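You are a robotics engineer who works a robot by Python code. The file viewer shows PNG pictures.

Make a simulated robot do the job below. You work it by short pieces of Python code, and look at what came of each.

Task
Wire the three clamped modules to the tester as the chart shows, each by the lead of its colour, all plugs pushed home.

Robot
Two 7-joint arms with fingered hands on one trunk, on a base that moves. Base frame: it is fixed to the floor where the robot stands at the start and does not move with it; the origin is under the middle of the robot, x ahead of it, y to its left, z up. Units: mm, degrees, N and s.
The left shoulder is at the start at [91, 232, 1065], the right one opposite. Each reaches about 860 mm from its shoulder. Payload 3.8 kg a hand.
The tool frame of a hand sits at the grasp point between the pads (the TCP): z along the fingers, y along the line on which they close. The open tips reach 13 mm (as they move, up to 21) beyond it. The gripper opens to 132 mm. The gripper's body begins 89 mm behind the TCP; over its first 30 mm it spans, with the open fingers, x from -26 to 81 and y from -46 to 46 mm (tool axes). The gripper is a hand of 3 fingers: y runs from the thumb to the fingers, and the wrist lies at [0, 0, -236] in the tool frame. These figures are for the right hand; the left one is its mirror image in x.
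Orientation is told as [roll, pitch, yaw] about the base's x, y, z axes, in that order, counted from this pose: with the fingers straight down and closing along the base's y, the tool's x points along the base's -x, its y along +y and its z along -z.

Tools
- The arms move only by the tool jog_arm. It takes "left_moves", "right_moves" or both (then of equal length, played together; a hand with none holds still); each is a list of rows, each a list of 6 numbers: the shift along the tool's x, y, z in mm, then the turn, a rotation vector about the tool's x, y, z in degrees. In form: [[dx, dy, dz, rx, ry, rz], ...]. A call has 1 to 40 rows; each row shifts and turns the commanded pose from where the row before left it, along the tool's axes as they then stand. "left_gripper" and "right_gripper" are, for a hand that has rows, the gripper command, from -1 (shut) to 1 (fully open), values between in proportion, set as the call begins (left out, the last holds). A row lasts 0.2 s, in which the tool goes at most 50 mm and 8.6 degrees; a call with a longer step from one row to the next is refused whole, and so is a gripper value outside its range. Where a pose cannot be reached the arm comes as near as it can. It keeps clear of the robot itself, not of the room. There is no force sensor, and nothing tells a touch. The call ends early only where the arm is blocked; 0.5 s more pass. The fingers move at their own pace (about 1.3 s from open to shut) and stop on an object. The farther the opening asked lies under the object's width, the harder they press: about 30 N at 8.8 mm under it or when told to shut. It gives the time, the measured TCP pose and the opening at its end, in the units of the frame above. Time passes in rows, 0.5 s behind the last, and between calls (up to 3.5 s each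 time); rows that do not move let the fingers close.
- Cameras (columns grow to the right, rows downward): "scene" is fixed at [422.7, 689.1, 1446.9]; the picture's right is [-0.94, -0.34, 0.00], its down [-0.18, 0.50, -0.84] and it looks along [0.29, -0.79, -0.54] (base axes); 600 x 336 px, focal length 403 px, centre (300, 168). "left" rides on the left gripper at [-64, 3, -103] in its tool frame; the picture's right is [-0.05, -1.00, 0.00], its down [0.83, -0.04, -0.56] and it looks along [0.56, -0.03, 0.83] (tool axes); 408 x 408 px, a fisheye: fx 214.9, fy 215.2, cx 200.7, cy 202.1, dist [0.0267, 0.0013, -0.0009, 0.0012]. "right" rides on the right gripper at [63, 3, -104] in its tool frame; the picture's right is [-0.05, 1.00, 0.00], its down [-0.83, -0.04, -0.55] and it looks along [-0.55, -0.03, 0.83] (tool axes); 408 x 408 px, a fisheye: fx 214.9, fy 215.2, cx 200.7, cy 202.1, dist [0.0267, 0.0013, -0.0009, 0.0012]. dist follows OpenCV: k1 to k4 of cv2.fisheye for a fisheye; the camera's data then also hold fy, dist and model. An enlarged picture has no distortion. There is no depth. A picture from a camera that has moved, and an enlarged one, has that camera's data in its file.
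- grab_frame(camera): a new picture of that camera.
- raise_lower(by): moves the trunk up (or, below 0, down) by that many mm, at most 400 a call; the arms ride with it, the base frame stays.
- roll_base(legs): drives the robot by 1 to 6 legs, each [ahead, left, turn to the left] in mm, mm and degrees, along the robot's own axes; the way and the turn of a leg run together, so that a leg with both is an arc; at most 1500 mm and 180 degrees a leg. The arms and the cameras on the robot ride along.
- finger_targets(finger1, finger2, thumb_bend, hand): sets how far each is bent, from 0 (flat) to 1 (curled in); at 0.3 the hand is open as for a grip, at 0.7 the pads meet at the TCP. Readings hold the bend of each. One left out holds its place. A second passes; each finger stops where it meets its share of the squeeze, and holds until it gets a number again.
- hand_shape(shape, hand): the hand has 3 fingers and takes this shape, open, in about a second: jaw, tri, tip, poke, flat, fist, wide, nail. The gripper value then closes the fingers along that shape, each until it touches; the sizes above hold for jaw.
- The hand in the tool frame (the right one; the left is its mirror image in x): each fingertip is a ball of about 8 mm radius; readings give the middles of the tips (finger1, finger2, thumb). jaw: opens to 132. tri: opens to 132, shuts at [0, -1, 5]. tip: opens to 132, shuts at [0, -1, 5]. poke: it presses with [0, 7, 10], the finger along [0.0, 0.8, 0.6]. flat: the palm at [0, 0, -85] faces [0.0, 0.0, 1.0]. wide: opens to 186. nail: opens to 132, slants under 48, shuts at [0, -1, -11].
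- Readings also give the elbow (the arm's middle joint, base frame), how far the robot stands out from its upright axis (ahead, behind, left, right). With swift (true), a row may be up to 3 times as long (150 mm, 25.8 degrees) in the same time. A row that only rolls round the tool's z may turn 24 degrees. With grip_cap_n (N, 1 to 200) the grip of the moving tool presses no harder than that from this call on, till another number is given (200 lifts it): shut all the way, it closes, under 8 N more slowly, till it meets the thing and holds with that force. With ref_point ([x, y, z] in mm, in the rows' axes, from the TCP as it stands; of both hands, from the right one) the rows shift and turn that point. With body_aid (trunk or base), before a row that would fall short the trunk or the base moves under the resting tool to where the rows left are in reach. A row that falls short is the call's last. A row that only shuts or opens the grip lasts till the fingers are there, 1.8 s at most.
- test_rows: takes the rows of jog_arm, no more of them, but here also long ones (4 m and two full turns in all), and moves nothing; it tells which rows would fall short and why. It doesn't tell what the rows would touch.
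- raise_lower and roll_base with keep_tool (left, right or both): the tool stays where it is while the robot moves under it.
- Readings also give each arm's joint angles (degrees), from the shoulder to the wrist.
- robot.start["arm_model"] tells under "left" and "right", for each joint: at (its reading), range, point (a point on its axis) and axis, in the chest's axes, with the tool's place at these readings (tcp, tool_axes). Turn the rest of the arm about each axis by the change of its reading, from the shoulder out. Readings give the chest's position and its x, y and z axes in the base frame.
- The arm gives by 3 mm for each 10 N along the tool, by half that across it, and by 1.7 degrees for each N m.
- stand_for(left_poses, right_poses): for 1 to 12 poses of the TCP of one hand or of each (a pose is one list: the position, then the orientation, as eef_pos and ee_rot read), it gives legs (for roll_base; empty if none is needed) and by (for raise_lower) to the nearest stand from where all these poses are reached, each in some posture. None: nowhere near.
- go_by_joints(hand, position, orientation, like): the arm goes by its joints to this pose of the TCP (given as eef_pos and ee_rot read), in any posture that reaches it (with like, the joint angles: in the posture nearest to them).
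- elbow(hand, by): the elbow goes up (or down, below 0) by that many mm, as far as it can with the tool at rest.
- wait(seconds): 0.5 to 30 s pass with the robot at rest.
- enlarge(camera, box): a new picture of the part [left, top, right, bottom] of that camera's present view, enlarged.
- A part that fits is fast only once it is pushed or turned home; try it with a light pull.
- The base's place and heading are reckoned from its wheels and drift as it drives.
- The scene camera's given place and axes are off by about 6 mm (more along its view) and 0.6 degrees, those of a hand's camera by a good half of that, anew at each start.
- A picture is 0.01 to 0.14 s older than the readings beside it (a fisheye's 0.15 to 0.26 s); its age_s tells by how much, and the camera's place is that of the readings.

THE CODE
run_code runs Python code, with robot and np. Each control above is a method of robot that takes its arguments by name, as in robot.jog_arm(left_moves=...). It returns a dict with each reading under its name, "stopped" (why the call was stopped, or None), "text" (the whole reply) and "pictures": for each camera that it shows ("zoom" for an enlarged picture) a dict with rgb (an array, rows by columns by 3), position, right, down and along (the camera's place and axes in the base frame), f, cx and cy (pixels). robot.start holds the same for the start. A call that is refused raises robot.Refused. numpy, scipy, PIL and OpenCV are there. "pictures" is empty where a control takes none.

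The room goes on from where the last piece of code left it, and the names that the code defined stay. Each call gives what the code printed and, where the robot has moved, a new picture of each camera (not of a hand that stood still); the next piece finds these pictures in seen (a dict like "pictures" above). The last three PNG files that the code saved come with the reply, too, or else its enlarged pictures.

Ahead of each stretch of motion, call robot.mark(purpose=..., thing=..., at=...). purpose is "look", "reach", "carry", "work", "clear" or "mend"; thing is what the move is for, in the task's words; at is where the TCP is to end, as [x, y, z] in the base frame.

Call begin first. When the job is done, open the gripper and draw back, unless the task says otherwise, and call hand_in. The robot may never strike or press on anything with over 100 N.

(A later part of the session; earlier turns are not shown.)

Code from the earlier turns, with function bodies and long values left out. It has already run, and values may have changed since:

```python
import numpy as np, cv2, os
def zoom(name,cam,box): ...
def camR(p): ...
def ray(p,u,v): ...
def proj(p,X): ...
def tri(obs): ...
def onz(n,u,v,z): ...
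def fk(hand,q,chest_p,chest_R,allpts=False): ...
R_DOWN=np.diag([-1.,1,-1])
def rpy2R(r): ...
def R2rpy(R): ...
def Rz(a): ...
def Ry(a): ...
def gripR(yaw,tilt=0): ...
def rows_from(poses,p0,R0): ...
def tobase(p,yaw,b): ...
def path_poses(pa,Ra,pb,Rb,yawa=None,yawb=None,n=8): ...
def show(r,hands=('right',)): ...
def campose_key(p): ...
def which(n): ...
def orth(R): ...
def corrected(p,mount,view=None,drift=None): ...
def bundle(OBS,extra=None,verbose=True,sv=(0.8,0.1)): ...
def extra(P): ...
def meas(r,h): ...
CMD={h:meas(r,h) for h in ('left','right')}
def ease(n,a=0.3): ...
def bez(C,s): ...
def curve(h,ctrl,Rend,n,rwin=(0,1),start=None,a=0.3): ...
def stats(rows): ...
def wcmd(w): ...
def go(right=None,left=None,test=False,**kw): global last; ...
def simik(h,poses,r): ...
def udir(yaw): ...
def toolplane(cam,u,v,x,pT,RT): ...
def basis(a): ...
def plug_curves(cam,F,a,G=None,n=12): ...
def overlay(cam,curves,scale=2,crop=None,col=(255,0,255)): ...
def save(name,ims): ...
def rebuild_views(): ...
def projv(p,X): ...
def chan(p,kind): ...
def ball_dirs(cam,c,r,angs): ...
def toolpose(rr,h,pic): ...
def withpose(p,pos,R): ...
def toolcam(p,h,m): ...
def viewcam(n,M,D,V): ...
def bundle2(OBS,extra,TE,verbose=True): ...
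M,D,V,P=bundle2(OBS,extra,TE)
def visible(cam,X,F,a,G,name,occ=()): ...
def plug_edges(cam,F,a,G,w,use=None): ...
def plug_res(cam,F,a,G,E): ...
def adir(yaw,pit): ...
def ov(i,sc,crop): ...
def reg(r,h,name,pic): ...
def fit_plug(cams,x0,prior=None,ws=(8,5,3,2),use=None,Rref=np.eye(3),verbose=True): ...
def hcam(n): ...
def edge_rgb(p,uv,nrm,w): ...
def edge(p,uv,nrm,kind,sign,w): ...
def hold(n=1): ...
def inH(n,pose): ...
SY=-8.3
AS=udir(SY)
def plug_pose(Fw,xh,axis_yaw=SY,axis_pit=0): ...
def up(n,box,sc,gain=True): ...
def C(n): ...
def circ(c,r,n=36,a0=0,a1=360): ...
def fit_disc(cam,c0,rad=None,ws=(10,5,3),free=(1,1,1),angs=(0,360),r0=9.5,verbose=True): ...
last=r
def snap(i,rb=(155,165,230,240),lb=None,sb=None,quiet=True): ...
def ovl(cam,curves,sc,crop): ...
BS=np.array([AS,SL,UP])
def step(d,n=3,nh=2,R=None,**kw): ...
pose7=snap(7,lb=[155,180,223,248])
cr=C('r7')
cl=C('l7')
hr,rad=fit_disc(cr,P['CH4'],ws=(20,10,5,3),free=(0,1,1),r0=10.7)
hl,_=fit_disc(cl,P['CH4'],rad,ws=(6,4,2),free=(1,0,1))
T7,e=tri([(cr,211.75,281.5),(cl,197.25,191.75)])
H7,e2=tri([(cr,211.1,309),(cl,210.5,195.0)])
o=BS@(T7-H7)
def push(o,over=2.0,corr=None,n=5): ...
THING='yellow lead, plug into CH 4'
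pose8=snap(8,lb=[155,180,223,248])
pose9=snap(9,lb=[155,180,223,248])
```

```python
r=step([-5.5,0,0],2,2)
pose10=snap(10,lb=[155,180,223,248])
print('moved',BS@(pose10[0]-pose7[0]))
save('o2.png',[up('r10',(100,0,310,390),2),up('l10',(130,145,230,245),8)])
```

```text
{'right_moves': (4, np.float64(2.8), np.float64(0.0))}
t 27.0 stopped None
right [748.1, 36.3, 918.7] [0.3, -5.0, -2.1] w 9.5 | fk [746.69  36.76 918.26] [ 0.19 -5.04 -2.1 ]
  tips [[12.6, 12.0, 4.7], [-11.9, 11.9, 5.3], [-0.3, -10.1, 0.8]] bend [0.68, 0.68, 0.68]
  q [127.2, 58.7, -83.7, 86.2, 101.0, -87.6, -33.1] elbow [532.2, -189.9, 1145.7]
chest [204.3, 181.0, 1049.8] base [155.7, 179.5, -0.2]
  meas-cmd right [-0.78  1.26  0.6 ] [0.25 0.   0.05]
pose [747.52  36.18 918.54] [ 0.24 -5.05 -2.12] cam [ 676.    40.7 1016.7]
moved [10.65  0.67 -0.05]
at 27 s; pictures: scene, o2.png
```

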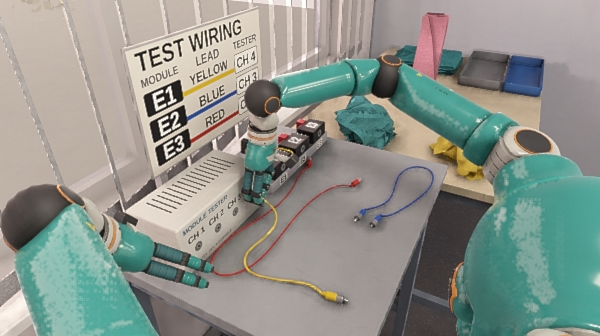

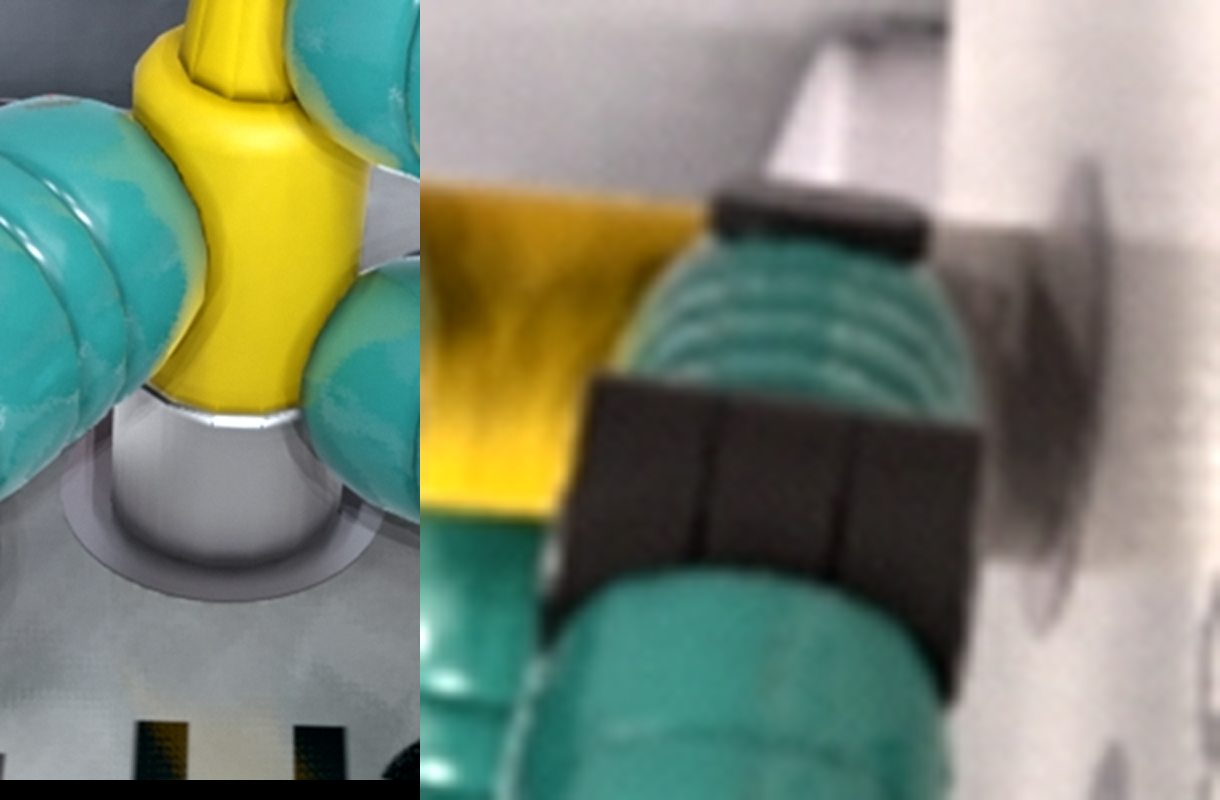

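```python
r=step([-1.5,0,0],1,2)
pose11=snap(11,lb=[155,180,223,248])
print('moved',BS@(pose11[0]-pose7[0]))
save('o2.png',[up('r11',(100,0,310,390),2),up('l11',(130,145,230,245),8)])
zoom('s11_y','scene',[285,268,385,324])
zoom('s11_red','scene',[280,140,380,196])
```

```text
{'right_moves': (3, np.float64(1.5), np.float64(0.0))}
t 27.8 stopped None
right [746.6, 36.3, 917.7] [0.3, -5.0, -2.1] w 8.7 | fk [745.77  37.28 918.65] [ 0.24 -5.07 -2.09]
  tips [[11.2, 13.4, 5.3], [-11.9, 11.9, 5.3], [0.0, -10.9, 4.9]] bend [0.67, 0.67, 0.68]
  q [127.2, 58.8, -83.6, 86.5, 101.0, -87.6, -32.9] elbow [532.2, -189.9, 1145.7]
chest [204.4, 181.1, 1049.8] base [155.6, 179.5, -0.2]
  meas-cmd right [-0.52  1.3   0.29] [ 0.27 -0.01  0.05]
pose [746.27  36.25 918.43] [ 0.26 -5.05 -2.07] cam [ 674.7   40.3 1017. ]
moved [ 9.4   0.55 -0.16]
s11_y (336, 600, 3) {'position': array([ 422.7,  689.1, 1446.9]), 'right': array([-0.94, -0.34,  0.  ]), 'down': array([-0.18,  0.5 , -0.84]), 'along': array([ 0.29, -0.79, -0.54]), 'f': 2415.8, 'cx': 90.0, 'cy': -600.0, 'age_s': 0.115}
s11_red (336, 600, 3) {'position': array([ 422.7,  689.1, 1446.9]), 'right': array([-0.94, -0.34,  0.  ]), 'down': array([-0.18,  0.5 , -0.84]), 'along': array([ 0.29, -0.79, -0.54]), 'f': 2415.8, 'cx': 120.0, 'cy': 168.0, 'age_s': 0.115}
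at 28 s; pictures: scene, o2.png
```

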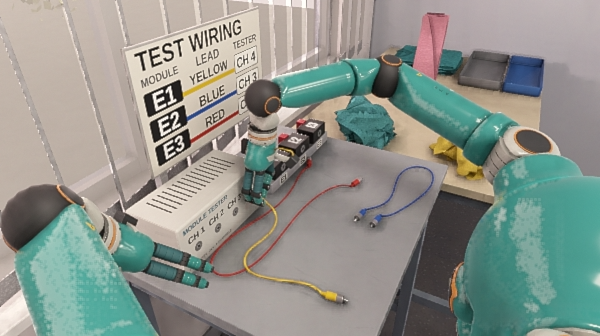

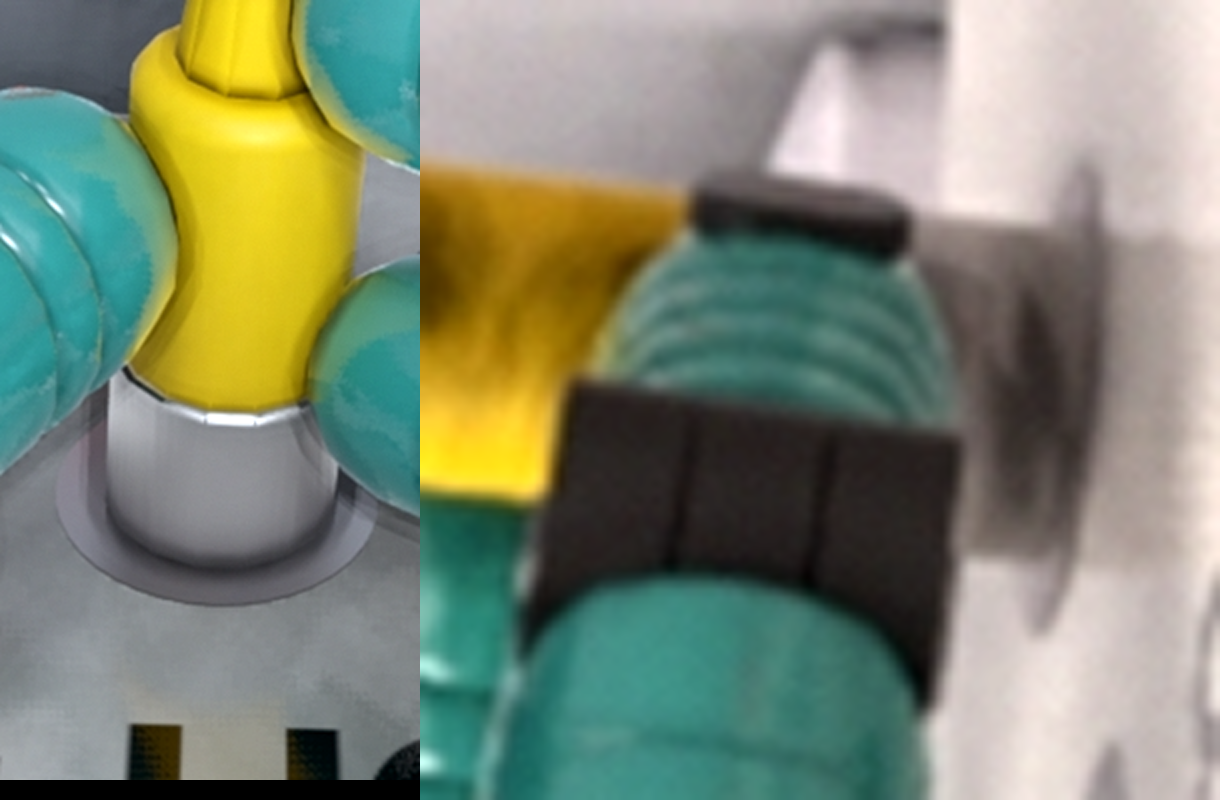

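```python
r=step([-2,0,0],1,2)
pose12=snap(12,lb=[155,180,223,248])
print('moved',BS@(pose12[0]-pose7[0]))
save('o2.png',[up('r12',(100,0,310,390),2),up('l12',(130,145,230,245),8)])
```

```text
{'right_moves': (3, np.float64(2.0), np.float64(0.0))}
t 28.5 stopped None
right [745.1, 36.3, 919.2] [0.1, -5.0, -2.1] w 7.9 | fk [744.92  36.57 918.51] [ 0.16 -5.13 -2.19]
  tips [[11.6, 12.4, 5.3], [-11.9, 11.9, 5.3], [0.0, -10.9, 4.9]] bend [0.68, 0.68, 0.68]
  q [127.2, 59.0, -83.6, 86.9, 100.9, -87.6, -32.6] elbow [530.0, -190.7, 1144.0]
chest [204.6, 181.1, 1049.8] base [155.6, 179.5, -0.2]
  meas-cmd right [0.3  0.65 0.96] [ 0.13 -0.04 -0.01]
pose [744.84  36.2  918.99] [ 0.13 -5.07 -2.15] cam [ 672.7   41.2 1017.3]
moved [7.99 0.3  0.4 ]
at 29 s; pictures: scene, o2.png
```

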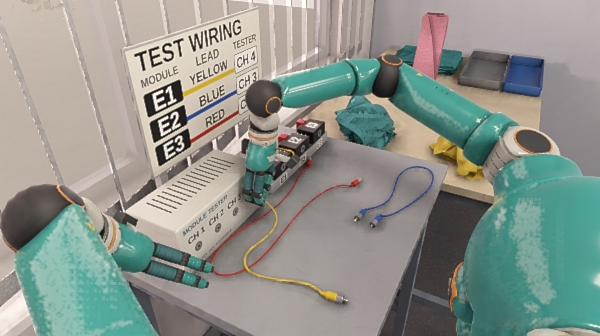

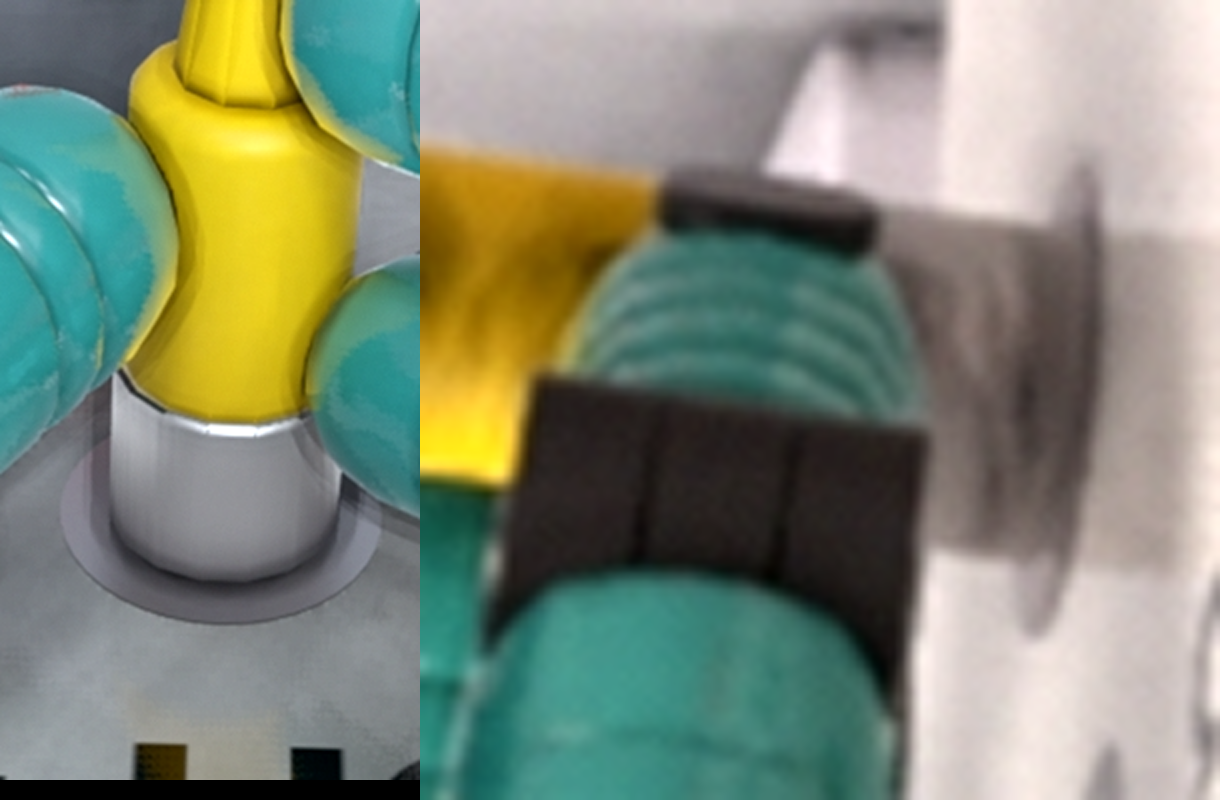

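```python
r=step([5.3,0,0],2,1)
robot.mark(purpose='clear',thing='yellow lead, plug in CH 4',at=[float(v) for v in CMD['right'][0]])
r=go(hold(1),right_gripper=wcmd(25))
pose13=snap(13,lb=[155,180,223,248])
save('o2.png',[up('r13',(100,0,310,390),2),up('l13',(130,145,230,245),8)])
save('o3.png',[up('s11_y',(150,100,450,260),3,False),up('s11_red',(100,60,300,220),3,False)])
```

```text
{'right_moves': (3, np.float64(2.7), np.float64(0.0))}
t 29.2 stopped None
right [747.0, 36.8, 919.0] [0.1, -4.8, -2.0] w 7.9 | fk [747.81  36.53 920.29] [ 0.19 -4.83 -2.1 ]
  tips [[11.6, 12.4, 5.3], [-11.9, 11.9, 5.3], [0.0, -10.9, 4.9]] bend [0.68, 0.68, 0.68]
  q [127.1, 58.5, -83.5, 85.8, 101.1, -87.9, -33.3] elbow [532.7, -189.4, 1145.5]
chest [205.1, 180.6, 1051.2] base [155.5, 179.5, -0.2]
  meas-cmd right [-2.56  1.65  1.75] [0.15 0.21 0.09]
{'right_moves': (1, np.float64(0.0), np.float64(0.0))}
t 30.4 stopped None
right [749.0, 37.1, 918.2] [0.2, -5.0, -2.0] w 24.8 | fk [748.92  35.79 919.85] [ 0.18 -5.02 -2.09]
  tips [[11.4, 21.4, 4.4], [-12.5, 19.3, 5.2], [0.1, -20.8, 3.0]] bend [0.62, 0.63, 0.63]
  q [127.1, 58.4, -83.5, 85.6, 100.9, -87.8, -33.4] elbow [533.4, -191.1, 1141.3]
chest [204.7, 179.7, 1051.0] base [155.6, 179.5, -0.2]
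  meas-cmd right [-1.01  1.43  1.14] [0.19 0.01 0.1 ]
pose [748.77  36.11 918.78] [ 0.18 -5.01 -2.07] cam [ 676.7   40.7 1016.4]
at 30 s; pictures: scene, right, o2.png, o3.png
```

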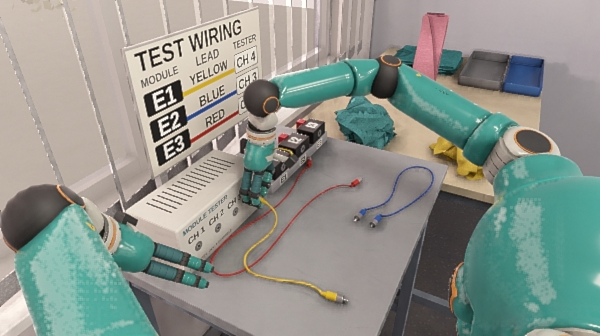

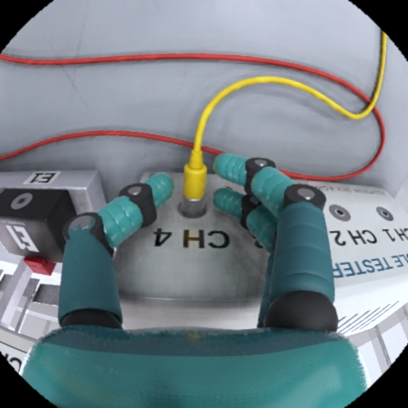

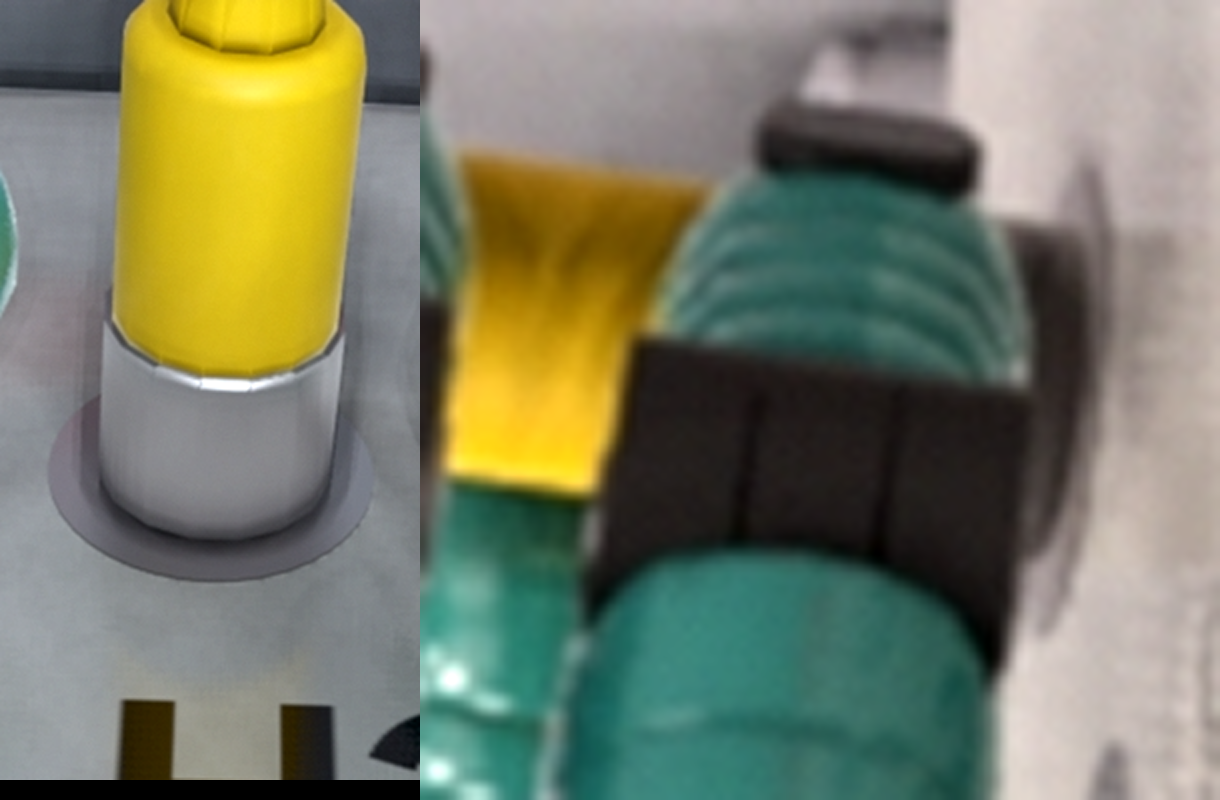

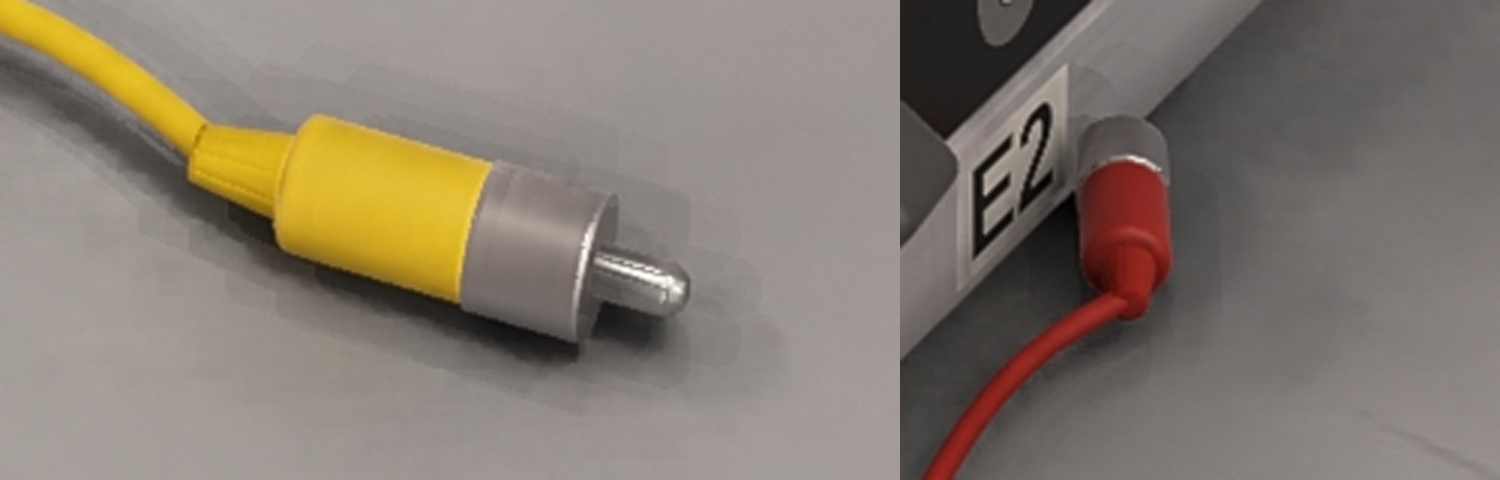

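```python
zoom('r13b','right',[160,138,240,228])
def seat(n,ln,sock,x0=None):
    cr=C(n);hr,rad=fit_disc(cr,P[sock],10.65,ws=(20,10,5,3),free=(1,1,1),angs=(-10,190))
    cams=[cr]
    x=fit_plug(cams,list(hr-0.3*AS)+[SY,2],prior=[3,.3,.3,5,5],ws=(8,5,3,2))
    print('sleeve front - disc (along,left,up)',BS@(x[:3]-hr),'yaw',x[3]-SY,'pitch',x[4]);return cr,hr,x
cr,hr,x=seat('r13b',None,'CH4')
i1=overlay(cr,[circ(hr,10.65)]+list(plug_curves(cr,x[:3],adir(*x[3:])).values()),3,(90,20,290,400))
c=C('s11_y');ZP=869.1
t_=onz(c,150+672/3,100+288/3,ZP);b_=onz(c,150+198/3,100+153/3,ZP);d=t_-b_;yw=np.degrees(np.arctan2(d[1],d[0]));print(t_,b_,np.linalg.norm(d),yw)
xY2=fit_plug([c],list(t_-6.55*udir(yw))+[yw,0],prior=[3,3,.02,5,.5],ws=(4,3,2))
c2=C('s11_red');b_=onz(c2,100+(1134-900)/3,60+302/3,ZP);j_=onz(c2,100+(1124-900)/3,60+190/3,ZP);d=j_-b_;yw=np.degrees(np.arctan2(d[1],d[0]));print(b_,j_,np.linalg.norm(d),yw)
xRB=fit_plug([c2],list(b_+42.2*udir(yw))+[yw,0],prior=[3,3,.02,8,.5],ws=(5,3,2))
print('RB rel E2',BS@(xRB[:3]-P['E2']))
save('o1.png',[i1,np.vstack([overlay(c,plug_curves(c,xY2[:3],adir(*xY2[3:])).values(),3,(190,100,410,260)),overlay(c2,plug_curves(c2,xRB[:3],adir(*xRB[3:])).values(),4,(100,70,265,200))])])
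```

```text
r13b (408, 408, 3) {'position': array([ 676.7,   40.7, 1016.4]), 'right': array([0.09, 1.  , 0.01]), 'down': array([ 0.78, -0.07,  0.63]), 'along': array([ 0.62, -0.05, -0.78]), 'f': 944.8, 'cx': 207.1, 'cy': 292.6, 'age_s': 0.215}
disc [-0.29 -0.48 -1.74 10.65] cost 6.4 n 46
fit [770.77  33.18 909.84  -9.55   1.99] sd [0.2  0.05 0.21 0.1  0.42] cost 16.5 n 104 {'bodya': 12, 'bodyb': 12, 'boota': 10, 'bootb': 10, 'joint': 15, 'sleevea': 11, 'sleeveb': 12, 'front': 15, 'tip': 2}
sleeve front - disc (along,left,up) [-0.72  0.17  0.2 ] yaw -1.2535490554301187 pitch 1.9874484092825224
[502.56 206.61 869.1 ] [551.67 206.41 869.1 ] 49.10296362153188 179.76966103155684
fit [510.07 207.04 869.1  178.29   0.62] sd [0.08 0.08 0.02 0.59 0.71] cost 21.6 n 126 {'bodya': 12, 'bodyb': 12, 'boota': 10, 'bootb': 10, 'joint': 16, 'sleevea': 12, 'sleeveb': 10, 'front': 16, 'pina': 12, 'pinb': 5, 'tip': 6}
[ 709.8  -197.94  869.1 ] [ 721.79 -228.63  869.1 ] 32.94315494904994 -68.65224202653276
fit [ 725.26 -237.54  869.1   -69.83    0.78] sd [0.16 0.34 0.02 0.35 0.81] cost 14.6 n 94 {'bodya': 12, 'bodyb': 12, 'boota': 10, 'bootb': 3, 'joint': 17, 'sleevea': 12, 'sleeveb': 7, 'front': 16}
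RB rel E2 [ -7.29 -23.4  -42.48]
at 30 s; pictures: o1.png
```

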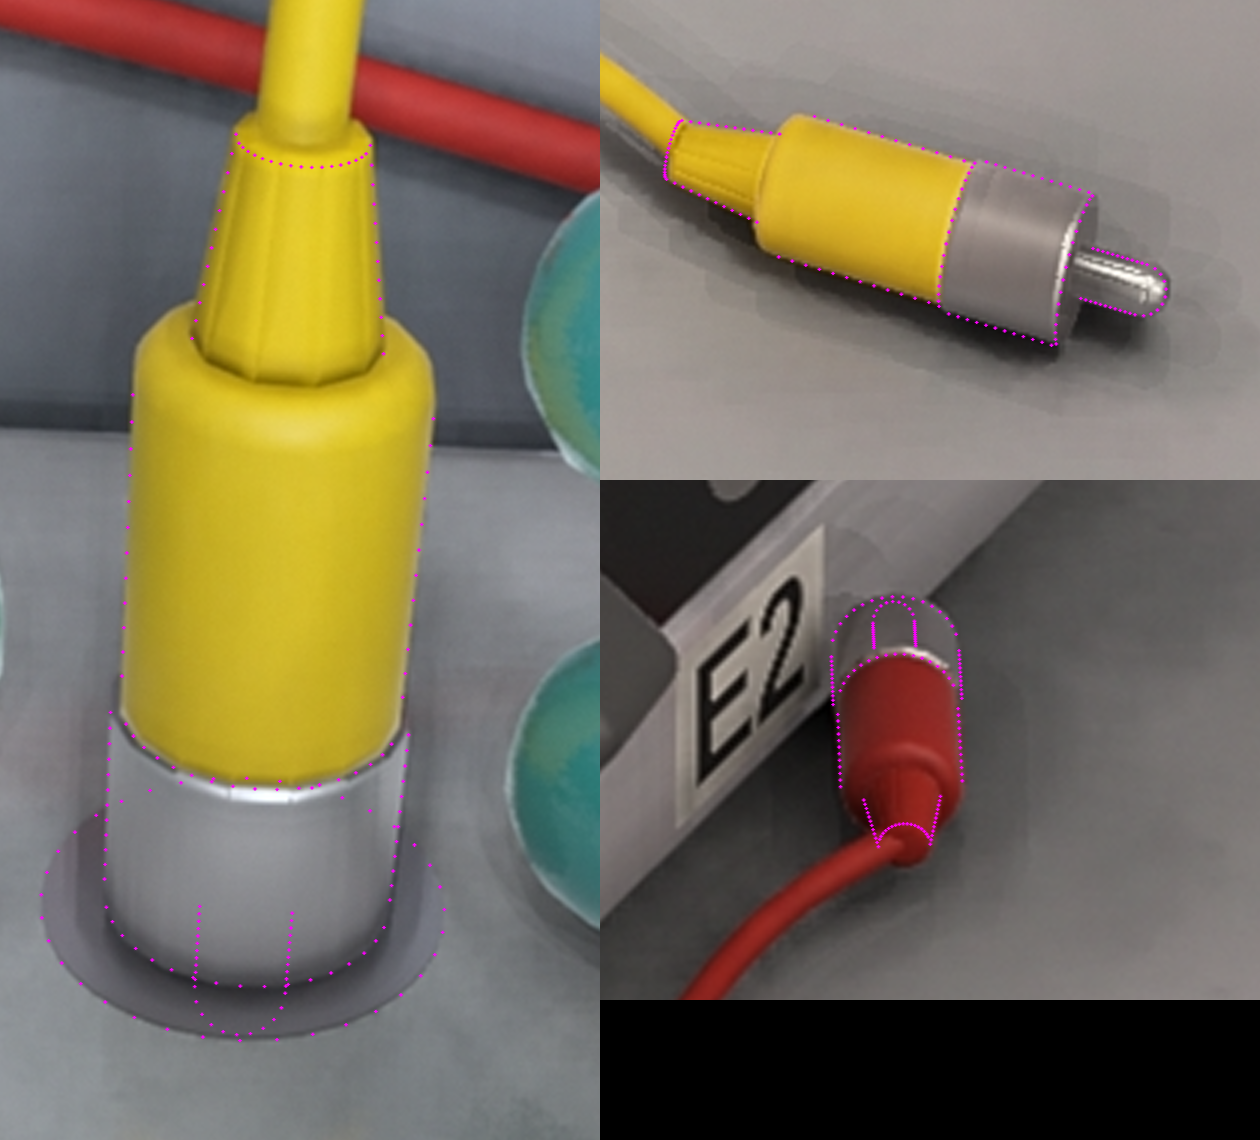

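```python
def grasp_pose(F,yaw,rel=5,tilt=2,z=873.9,fx=22.2,fy=-1.0):
    R=gripR(yaw+rel,tilt);h=udir(yaw+rel);l=udir(yaw+rel+90)
    p=np.array([F[0],F[1],0])-(fx+8*np.sin(np.radians(tilt)))*h-fy*l;p[2]=z;return p,R
def yawpath(poses,y0,y1,t0,t1,rwin=(0.1,0.9)):
    n=len(poses);ee=np.r_[0,ease(200,0.15)];out=[]
    for i,(q,_) in enumerate(poses):
        u=np.interp(np.clip(((i+1)/n-rwin[0])/(rwin[1]-rwin[0]),0,1),np.linspace(0,1,201),ee)
        out.append((q,gripR(y0+(y1-y0)*u,t0+(t1-t0)*u)))
    return out
def yawtilt(R):
    e=R2rpy(R);return e[2],-e[1]
def transfer(ctrl,y1,t1,n,rwin=(0.1,0.9),y0=None,nh=2):
    ya,ta=yawtilt(CMD['right'][1]);y0=ya if y0 is None else y0
    pr=yawpath(curve('right',ctrl,CMD['right'][1],n,a=0.35),y0,y1,ta,t1,rwin);return pr+[pr[-1]]*nh
pg,Rg=grasp_pose(xY2[:3],-181.2,rel=6);print(pg)
p,R=CMD['right']
pr=transfer([p+[-5,1,70],p+[-60,20,75],pg+[20,-20,110],pg+[0,0,70],pg+[0,0,8]],-175.2,2,29,(0.1,0.92))
print(np.array([q for q,_ in pr])[:8]);t=go(pr,test=True);print(simik('right',pr,last))
```

```text
[532.55 207.92 873.9 ]
[[749.77  35.06 920.25]
 [749.23  35.2  924.87]
 [747.98  35.62 931.6 ]
 [745.42  36.65 940.07]
 [740.68  38.9  949.49]
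 [733.2   42.98 958.52]
 [723.25  49.02 965.94]
 [711.67  56.65 971.4 ]]
{'right_moves': (31, np.float64(16.2), np.float64(8.1))}
every row is in reach
right fingertips at the last pose, as now bent (base frame): [[546.0, 189.0, 877.0], [522.0, 187.0, 877.0], [531.0, 229.0, 878.0]]
(array([ 156.28,   37.33, -110.62,  112.01,  125.13,  -58.35,  172.  ]), array([ 506.98,  -51.38, 1261.82]), array([ 540.75,  208.69, 1118.08]))
at 30 s; pictures: scene
```

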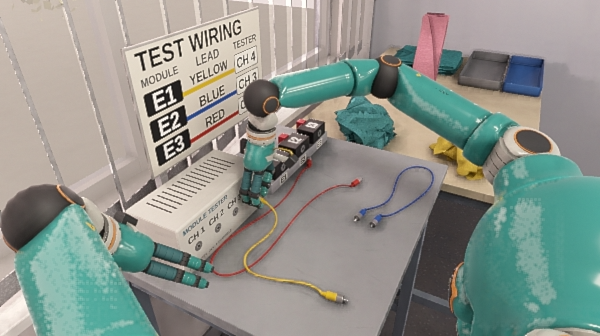

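```python
robot.mark(purpose='reach',thing='yellow lead, second plug',at=[float(v) for v in pg])
r=go(pr)
pose14=snap(14,rb=(155,135,230,210),lb=[155,180,223,248],sb=[215,165,315,221])
def table_plug(n,pose,F,yaw):
    c=C(n);x=fit_plug([c],list(F)+[yaw,0],prior=[4,4,.02,5,.7],ws=(20,10,5,3,2))
    Q=pose[1]@R_DOWN;print('in H',Q.T@(x[:3]-pose[0]),'rel yaw',(x[3]-R2rpy(pose[1])[2]+180)%360-180)
    return x,overlay(c,plug_curves(c,x[:3],adir(*x[3:])).values(),2)
x,im=table_plug('r14',pose14,xY2[:3],xY2[3])
save('o1.png',[im,up('l14',(80,130,240,250),5)]);save('o2.png',[up('s14',(130,130,400,300),4,False)])
```

```text
{'right_moves': (31, np.float64(16.2), np.float64(8.1))}
t 36.7 stopped None
right [532.2, 209.1, 881.6] [0.0, -2.0, -175.0] w 24.8 | fk [533.06 208.76 882.58] [  -0.07   -1.92 -174.86]
  tips [[11.4, 21.4, 4.4], [-12.5, 19.3, 5.2], [0.1, -20.8, 3.0]] bend [0.62, 0.63, 0.63]
  q [156.5, 37.6, -110.0, 112.1, 125.1, -58.9, 172.0] elbow [510.1, -52.0, 1261.9]
chest [206.5, 179.7, 1048.3] base [155.6, 179.5, -0.2]
  meas-cmd right [0.08 1.   0.2 ] [ 0.04 -0.04  0.27]
pose [532.36 208.22 882.19] [  -0.05   -1.93 -174.92] cam [598.3 209.6 984.2]
fit [510.7  206.33 869.1  178.17   0.1 ] sd [0.11 0.04 0.02 0.09 0.44] cost 9.3 n 92 {'bodya': 12, 'bodyb': 12, 'boota': 10, 'bootb': 9, 'joint': 17, 'sleevea': 11, 'sleeveb': 10, 'front': 6}
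in H [ 21.29  -0.02 -13.82] rel yaw -6.909749025469637
at 37 s; pictures: scene, right, o1.png, o2.png
```

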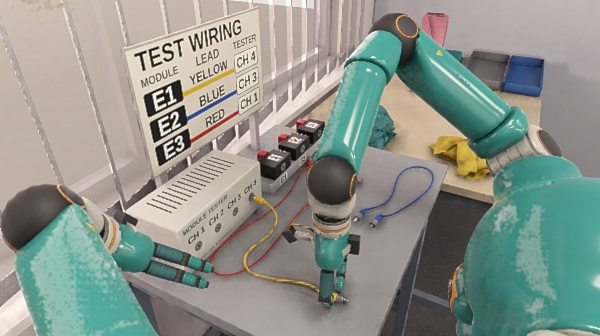

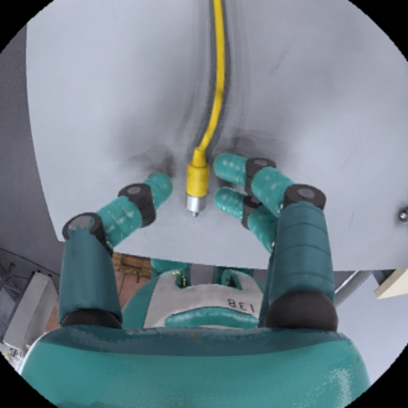

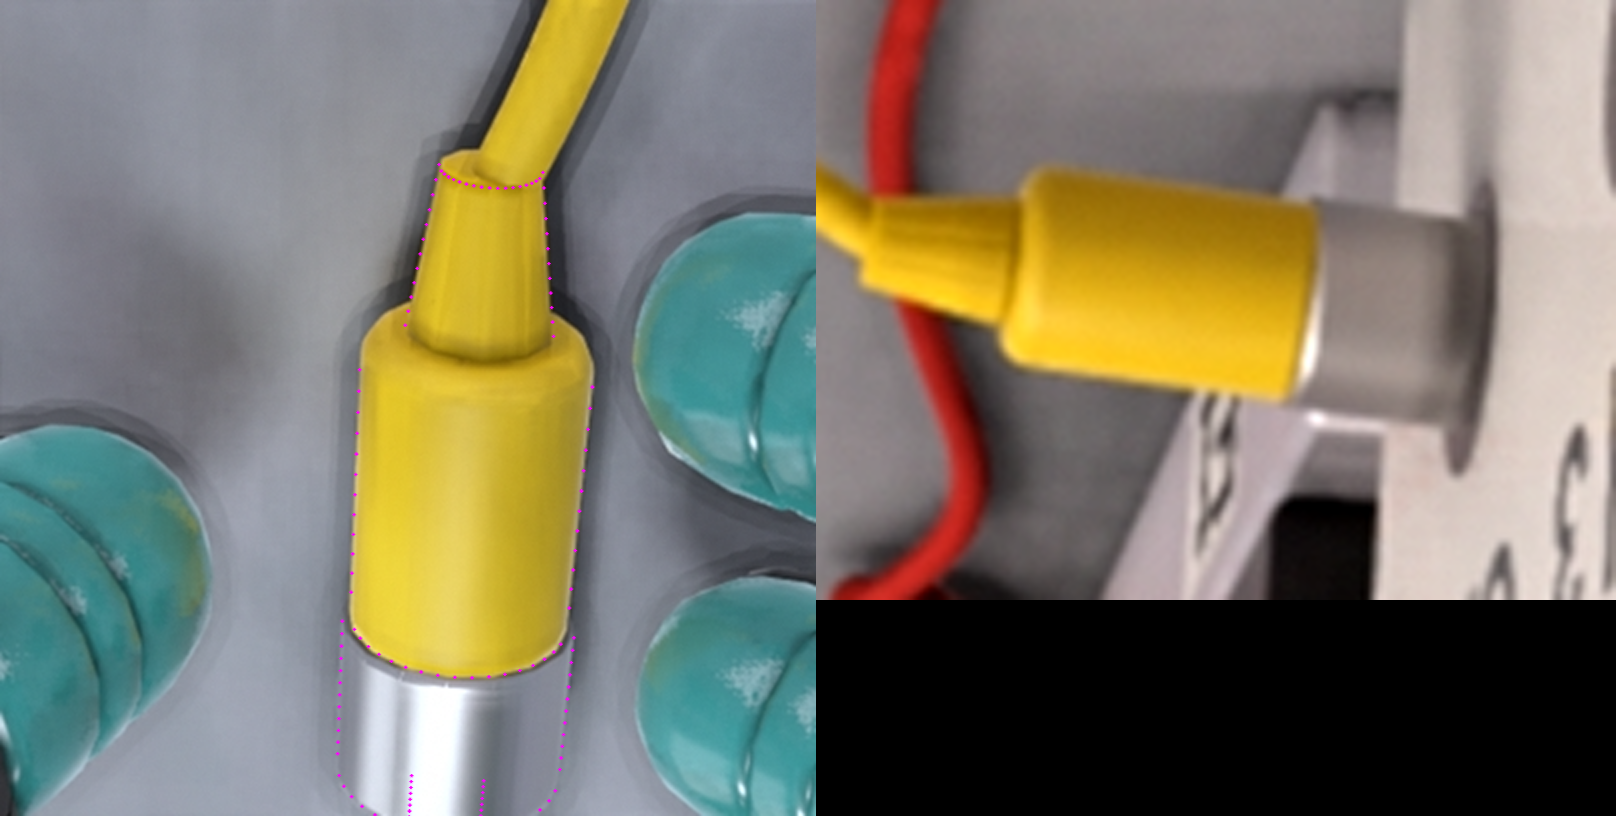

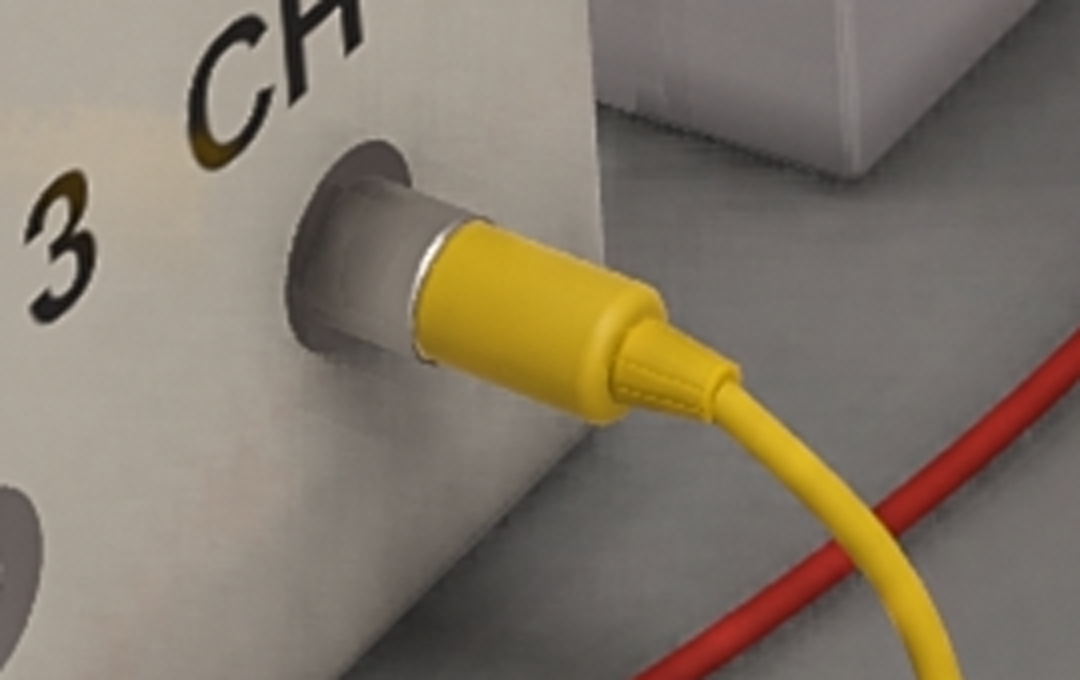

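```python
def final_descent(x,pose,rel=None,fx=22.2,fy=-1.3,z=873.9,tilt=2):
    y0,t0=yawtilt(pose[1]);yc,tc=yawtilt(CMD['right'][1])
    relnow=(y0-x[3]+180)%360-180;rel=relnow if rel is None else rel
    pg,Rg=grasp_pose(x[:3],x[3],rel,tilt,z,fx,fy);d=pg-pose[0];print('shift',d,'turn',rel-relnow)
    p,R=CMD['right'];Rn=gripR(yc+rel-relnow,tilt)
    pr=curve('right',[p+[d[0],d[1],d[2]*.4],p+d],Rn,3,rwin=(0,.7),a=0.45);pr+=[pr[-1]]
    go(pr)
    return go(hold(1),right_gripper=-1)
r=final_descent(x,pose14)
pose15=snap(15,rb=(155,148,230,223),sb=[285,268,385,324])
```

```text
shift [ 0.85 -1.19 -8.29] turn 0.0
{'right_moves': (4, np.float64(4.0), np.float64(0.0))}
t 37.8 stopped None
right [533.8, 208.7, 873.0] [0.0, -1.8, -174.9] w 24.8 | fk [533.57 206.36 874.38] [   0.16   -2.03 -175.02]
  tips [[11.4, 21.4, 4.4], [-12.5, 19.3, 5.2], [0.1, -20.8, 3.0]] bend [0.62, 0.63, 0.63]
  q [155.8, 37.3, -110.6, 112.4, 124.2, -58.2, 172.5] elbow [505.8, -50.9, 1255.1]
chest [206.5, 179.6, 1048.3] base [155.6, 179.4, -0.2]
  meas-cmd right [0.29 0.8  0.08] [-0.07 -0.09  0.24]
{'right_moves': (1, np.float64(0.0), np.float64(0.0))}
t 38.5 stopped None
right [533.6, 209.2, 873.1] [-0.1, -1.8, -174.9] w 11.9 | fk [534.27 206.77 874.74] [   0.01   -1.91 -175.04]
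  tips [[11.7, 14.9, 4.9], [-12.2, 14.5, 5.8], [0.2, -14.5, 3.8]] bend [0.66, 0.67, 0.67]
  q [155.8, 37.4, -110.6, 112.4, 124.1, -58.1, 172.5] elbow [505.8, -50.9, 1255.1]
chest [206.4, 179.8, 1048.3] base [155.6, 179.5, -0.2]
  meas-cmd right [0.53 1.26 0.31] [ 0.05 -0.14  0.23]
pose [533.36 207.72 874.12] [  -0.05   -1.88 -174.98] cam [598.6 209.9 976.4]
at 39 s; pictures: scene, right, 162_zoom.png, 163_zoom.png
```

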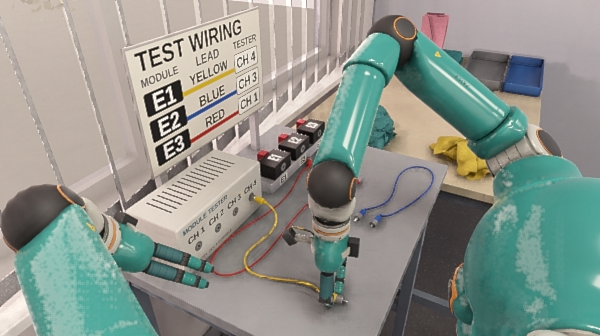

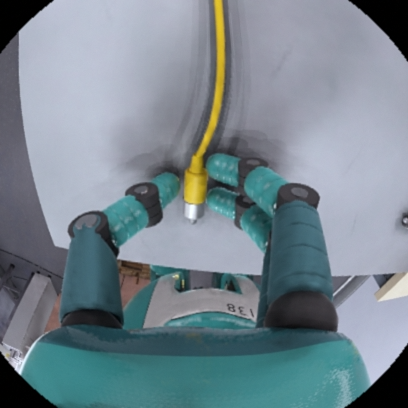

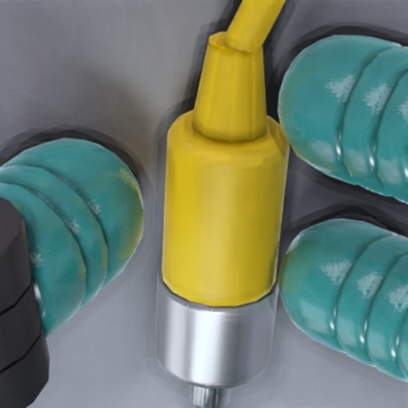

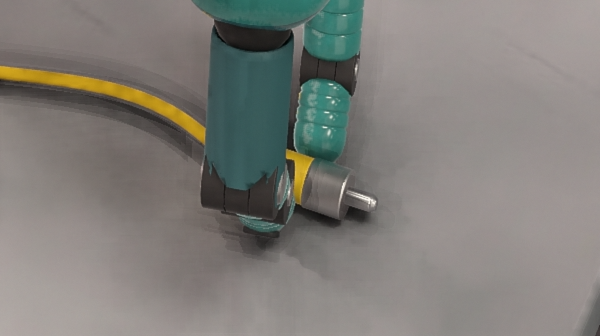

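```python
r=robot.wait(seconds=0.7);last=r;show(r)
pose15=snap(15,rb=(155,148,230,223),sb=[285,268,385,324])
def inhand(i,pose,x0,scene=True,show_=True):
    cams=[hcam(f'r{i}')]+([inH(f's{i}',pose)] if scene else [])
    x=fit_plug(cams,x0,ws=(12,8,5,3,2),prior=[2,2,.7,4,1.5])
    if show_: save('o1.png',[overlay(c,list(plug_curves(c,x[:3],adir(*x[3:])).values()),2) for c in cams])
    return x
xh=inhand(15,pose15,[22.2,-1.3,-6,-6,-2])
```

```text
t 39.3 stopped None
right [533.8, 209.0, 872.7] [-0.1, -1.8, -174.9] w 9.0 | fk [534.34 206.67 874.7 ] [   0.01   -1.92 -174.94]
  tips [[12.0, 12.1, 5.8], [-12.6, 11.6, 4.8], [-0.2, -11.5, 2.8]] bend [0.68, 0.68, 0.68]
  q [155.8, 37.4, -110.6, 112.4, 124.1, -58.1, 172.4] elbow [505.8, -50.9, 1255.1]
chest [206.5, 179.7, 1048.3] base [155.6, 179.5, -0.2]
pose [533.55 207.2  874.28] [  -0.06   -1.89 -174.94] cam [598.9 208.7 977.3]
fit [23.17 -2.75 -7.2  -8.64 -0.31] sd [0.06 0.05 0.09 0.11 0.38] cost 33.9 n 121 {'bodya': 1, 'bodyb': 6, 'boota': 10, 'bootb': 1, 'joint': 12, 'sleevea': 7, 'sleeveb': 2, 'front': 9, 'pina': 1, 'tip': 4}
at 39 s; pictures: scene
```

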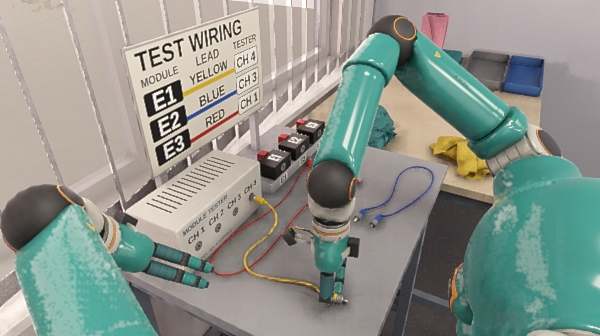

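View /workdir/runs/start0/o1.png

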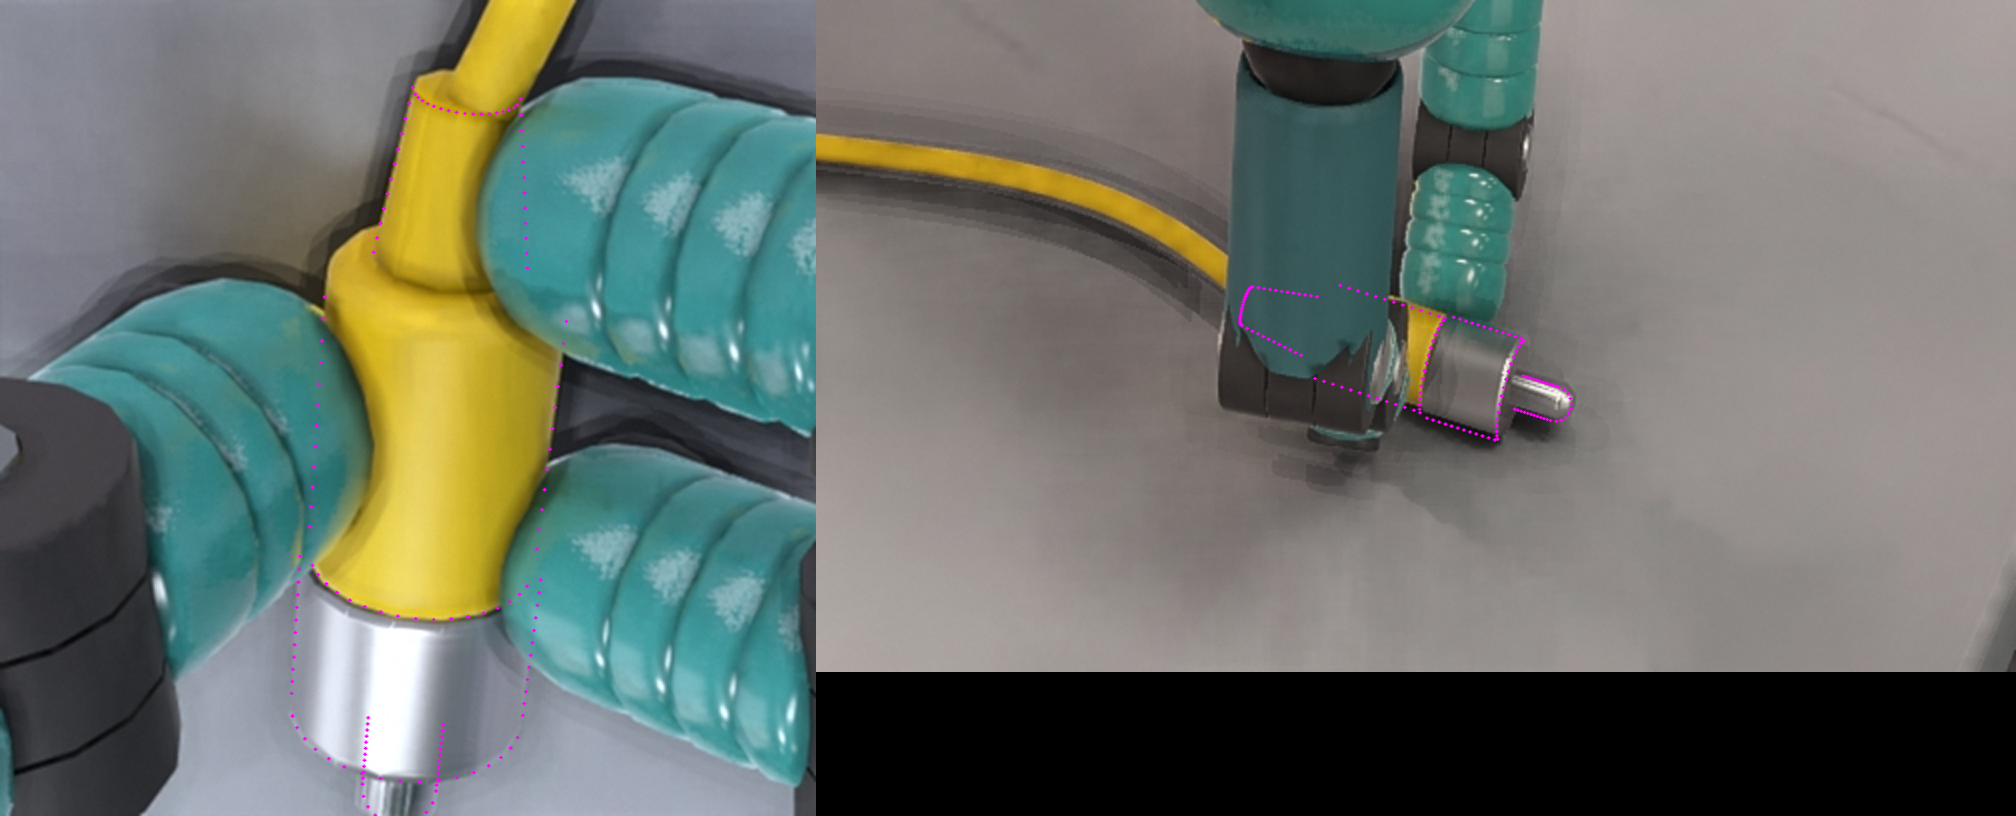

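```python
xh[4]=-1.3
pe,Re=plug_pose(P['E1']-13.3*AS-[0,0,0.5],xh);print(pe,R2rpy(Re))
p,R=CMD['right'];ye,te=yawtilt(Re)
pr=transfer([p+[0,0,70],p+[40,-120,90],pe-130*AS+[0,0,30],pe-50*AS,pe],ye,te,30,(0.06,0.88))
t=go(pr,test=True)
def boxat(cam,X,w,h=None):
    n={'left':'L2','scene':'S2'}[cam];u,v=projv(C(n),X)[0];h=h or w
    return [int(u-w/2),int(v-h/2),int(u-w/2)+w,int(v-h/2)+h]
if 'every row' in t['text']:
    robot.mark(purpose='carry',thing='yellow lead, second plug to E1',at=[float(v) for v in pe])
    r=go(pr)
    pose16=snap(16,lb=boxat('left',P['E1'],68),sb=boxat('scene',P['E1'],100,56))
```

```text
[ 714.17 -105.93  917.75] [ 0.   -1.31  0.34]
{'right_moves': (32, np.float64(18.2), np.float64(7.9))}
every row is in reach
right fingertips at the last pose, as now bent (base frame): [[702.0, -94.0, 913.0], [726.0, -94.0, 914.0], [714.0, -116.0, 915.0]]
{'right_moves': (32, np.float64(18.2), np.float64(7.9))}
t 45.9 stopped None
right [713.9, -104.7, 917.5] [-0.1, -1.6, 0.3] w 8.4 | fk [ 715.03 -104.59  918.85] [ 0.02 -1.63  0.36]
  tips [[12.0, 12.1, 5.8], [-12.6, 11.6, 4.8], [-0.2, -11.5, 2.8]] bend [0.68, 0.68, 0.68]
  q [127.9, 78.5, -90.3, 93.2, 105.8, -87.1, -49.5] elbow [464.0, -280.0, 1154.7]
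chest [205.8, 180.5, 1051.7] base [155.6, 179.5, -0.2]
  meas-cmd right [0.3  1.28 0.43] [-0.04 -0.3  -0.01]
pose [ 713.98 -105.27  918.13] [-0.05 -1.54  0.33] cam [ 647.2 -103.8 1020.3]
at 46 s; pictures: scene, right, 171_zoom.png, 172_zoom.png, 173_zoom.png
```

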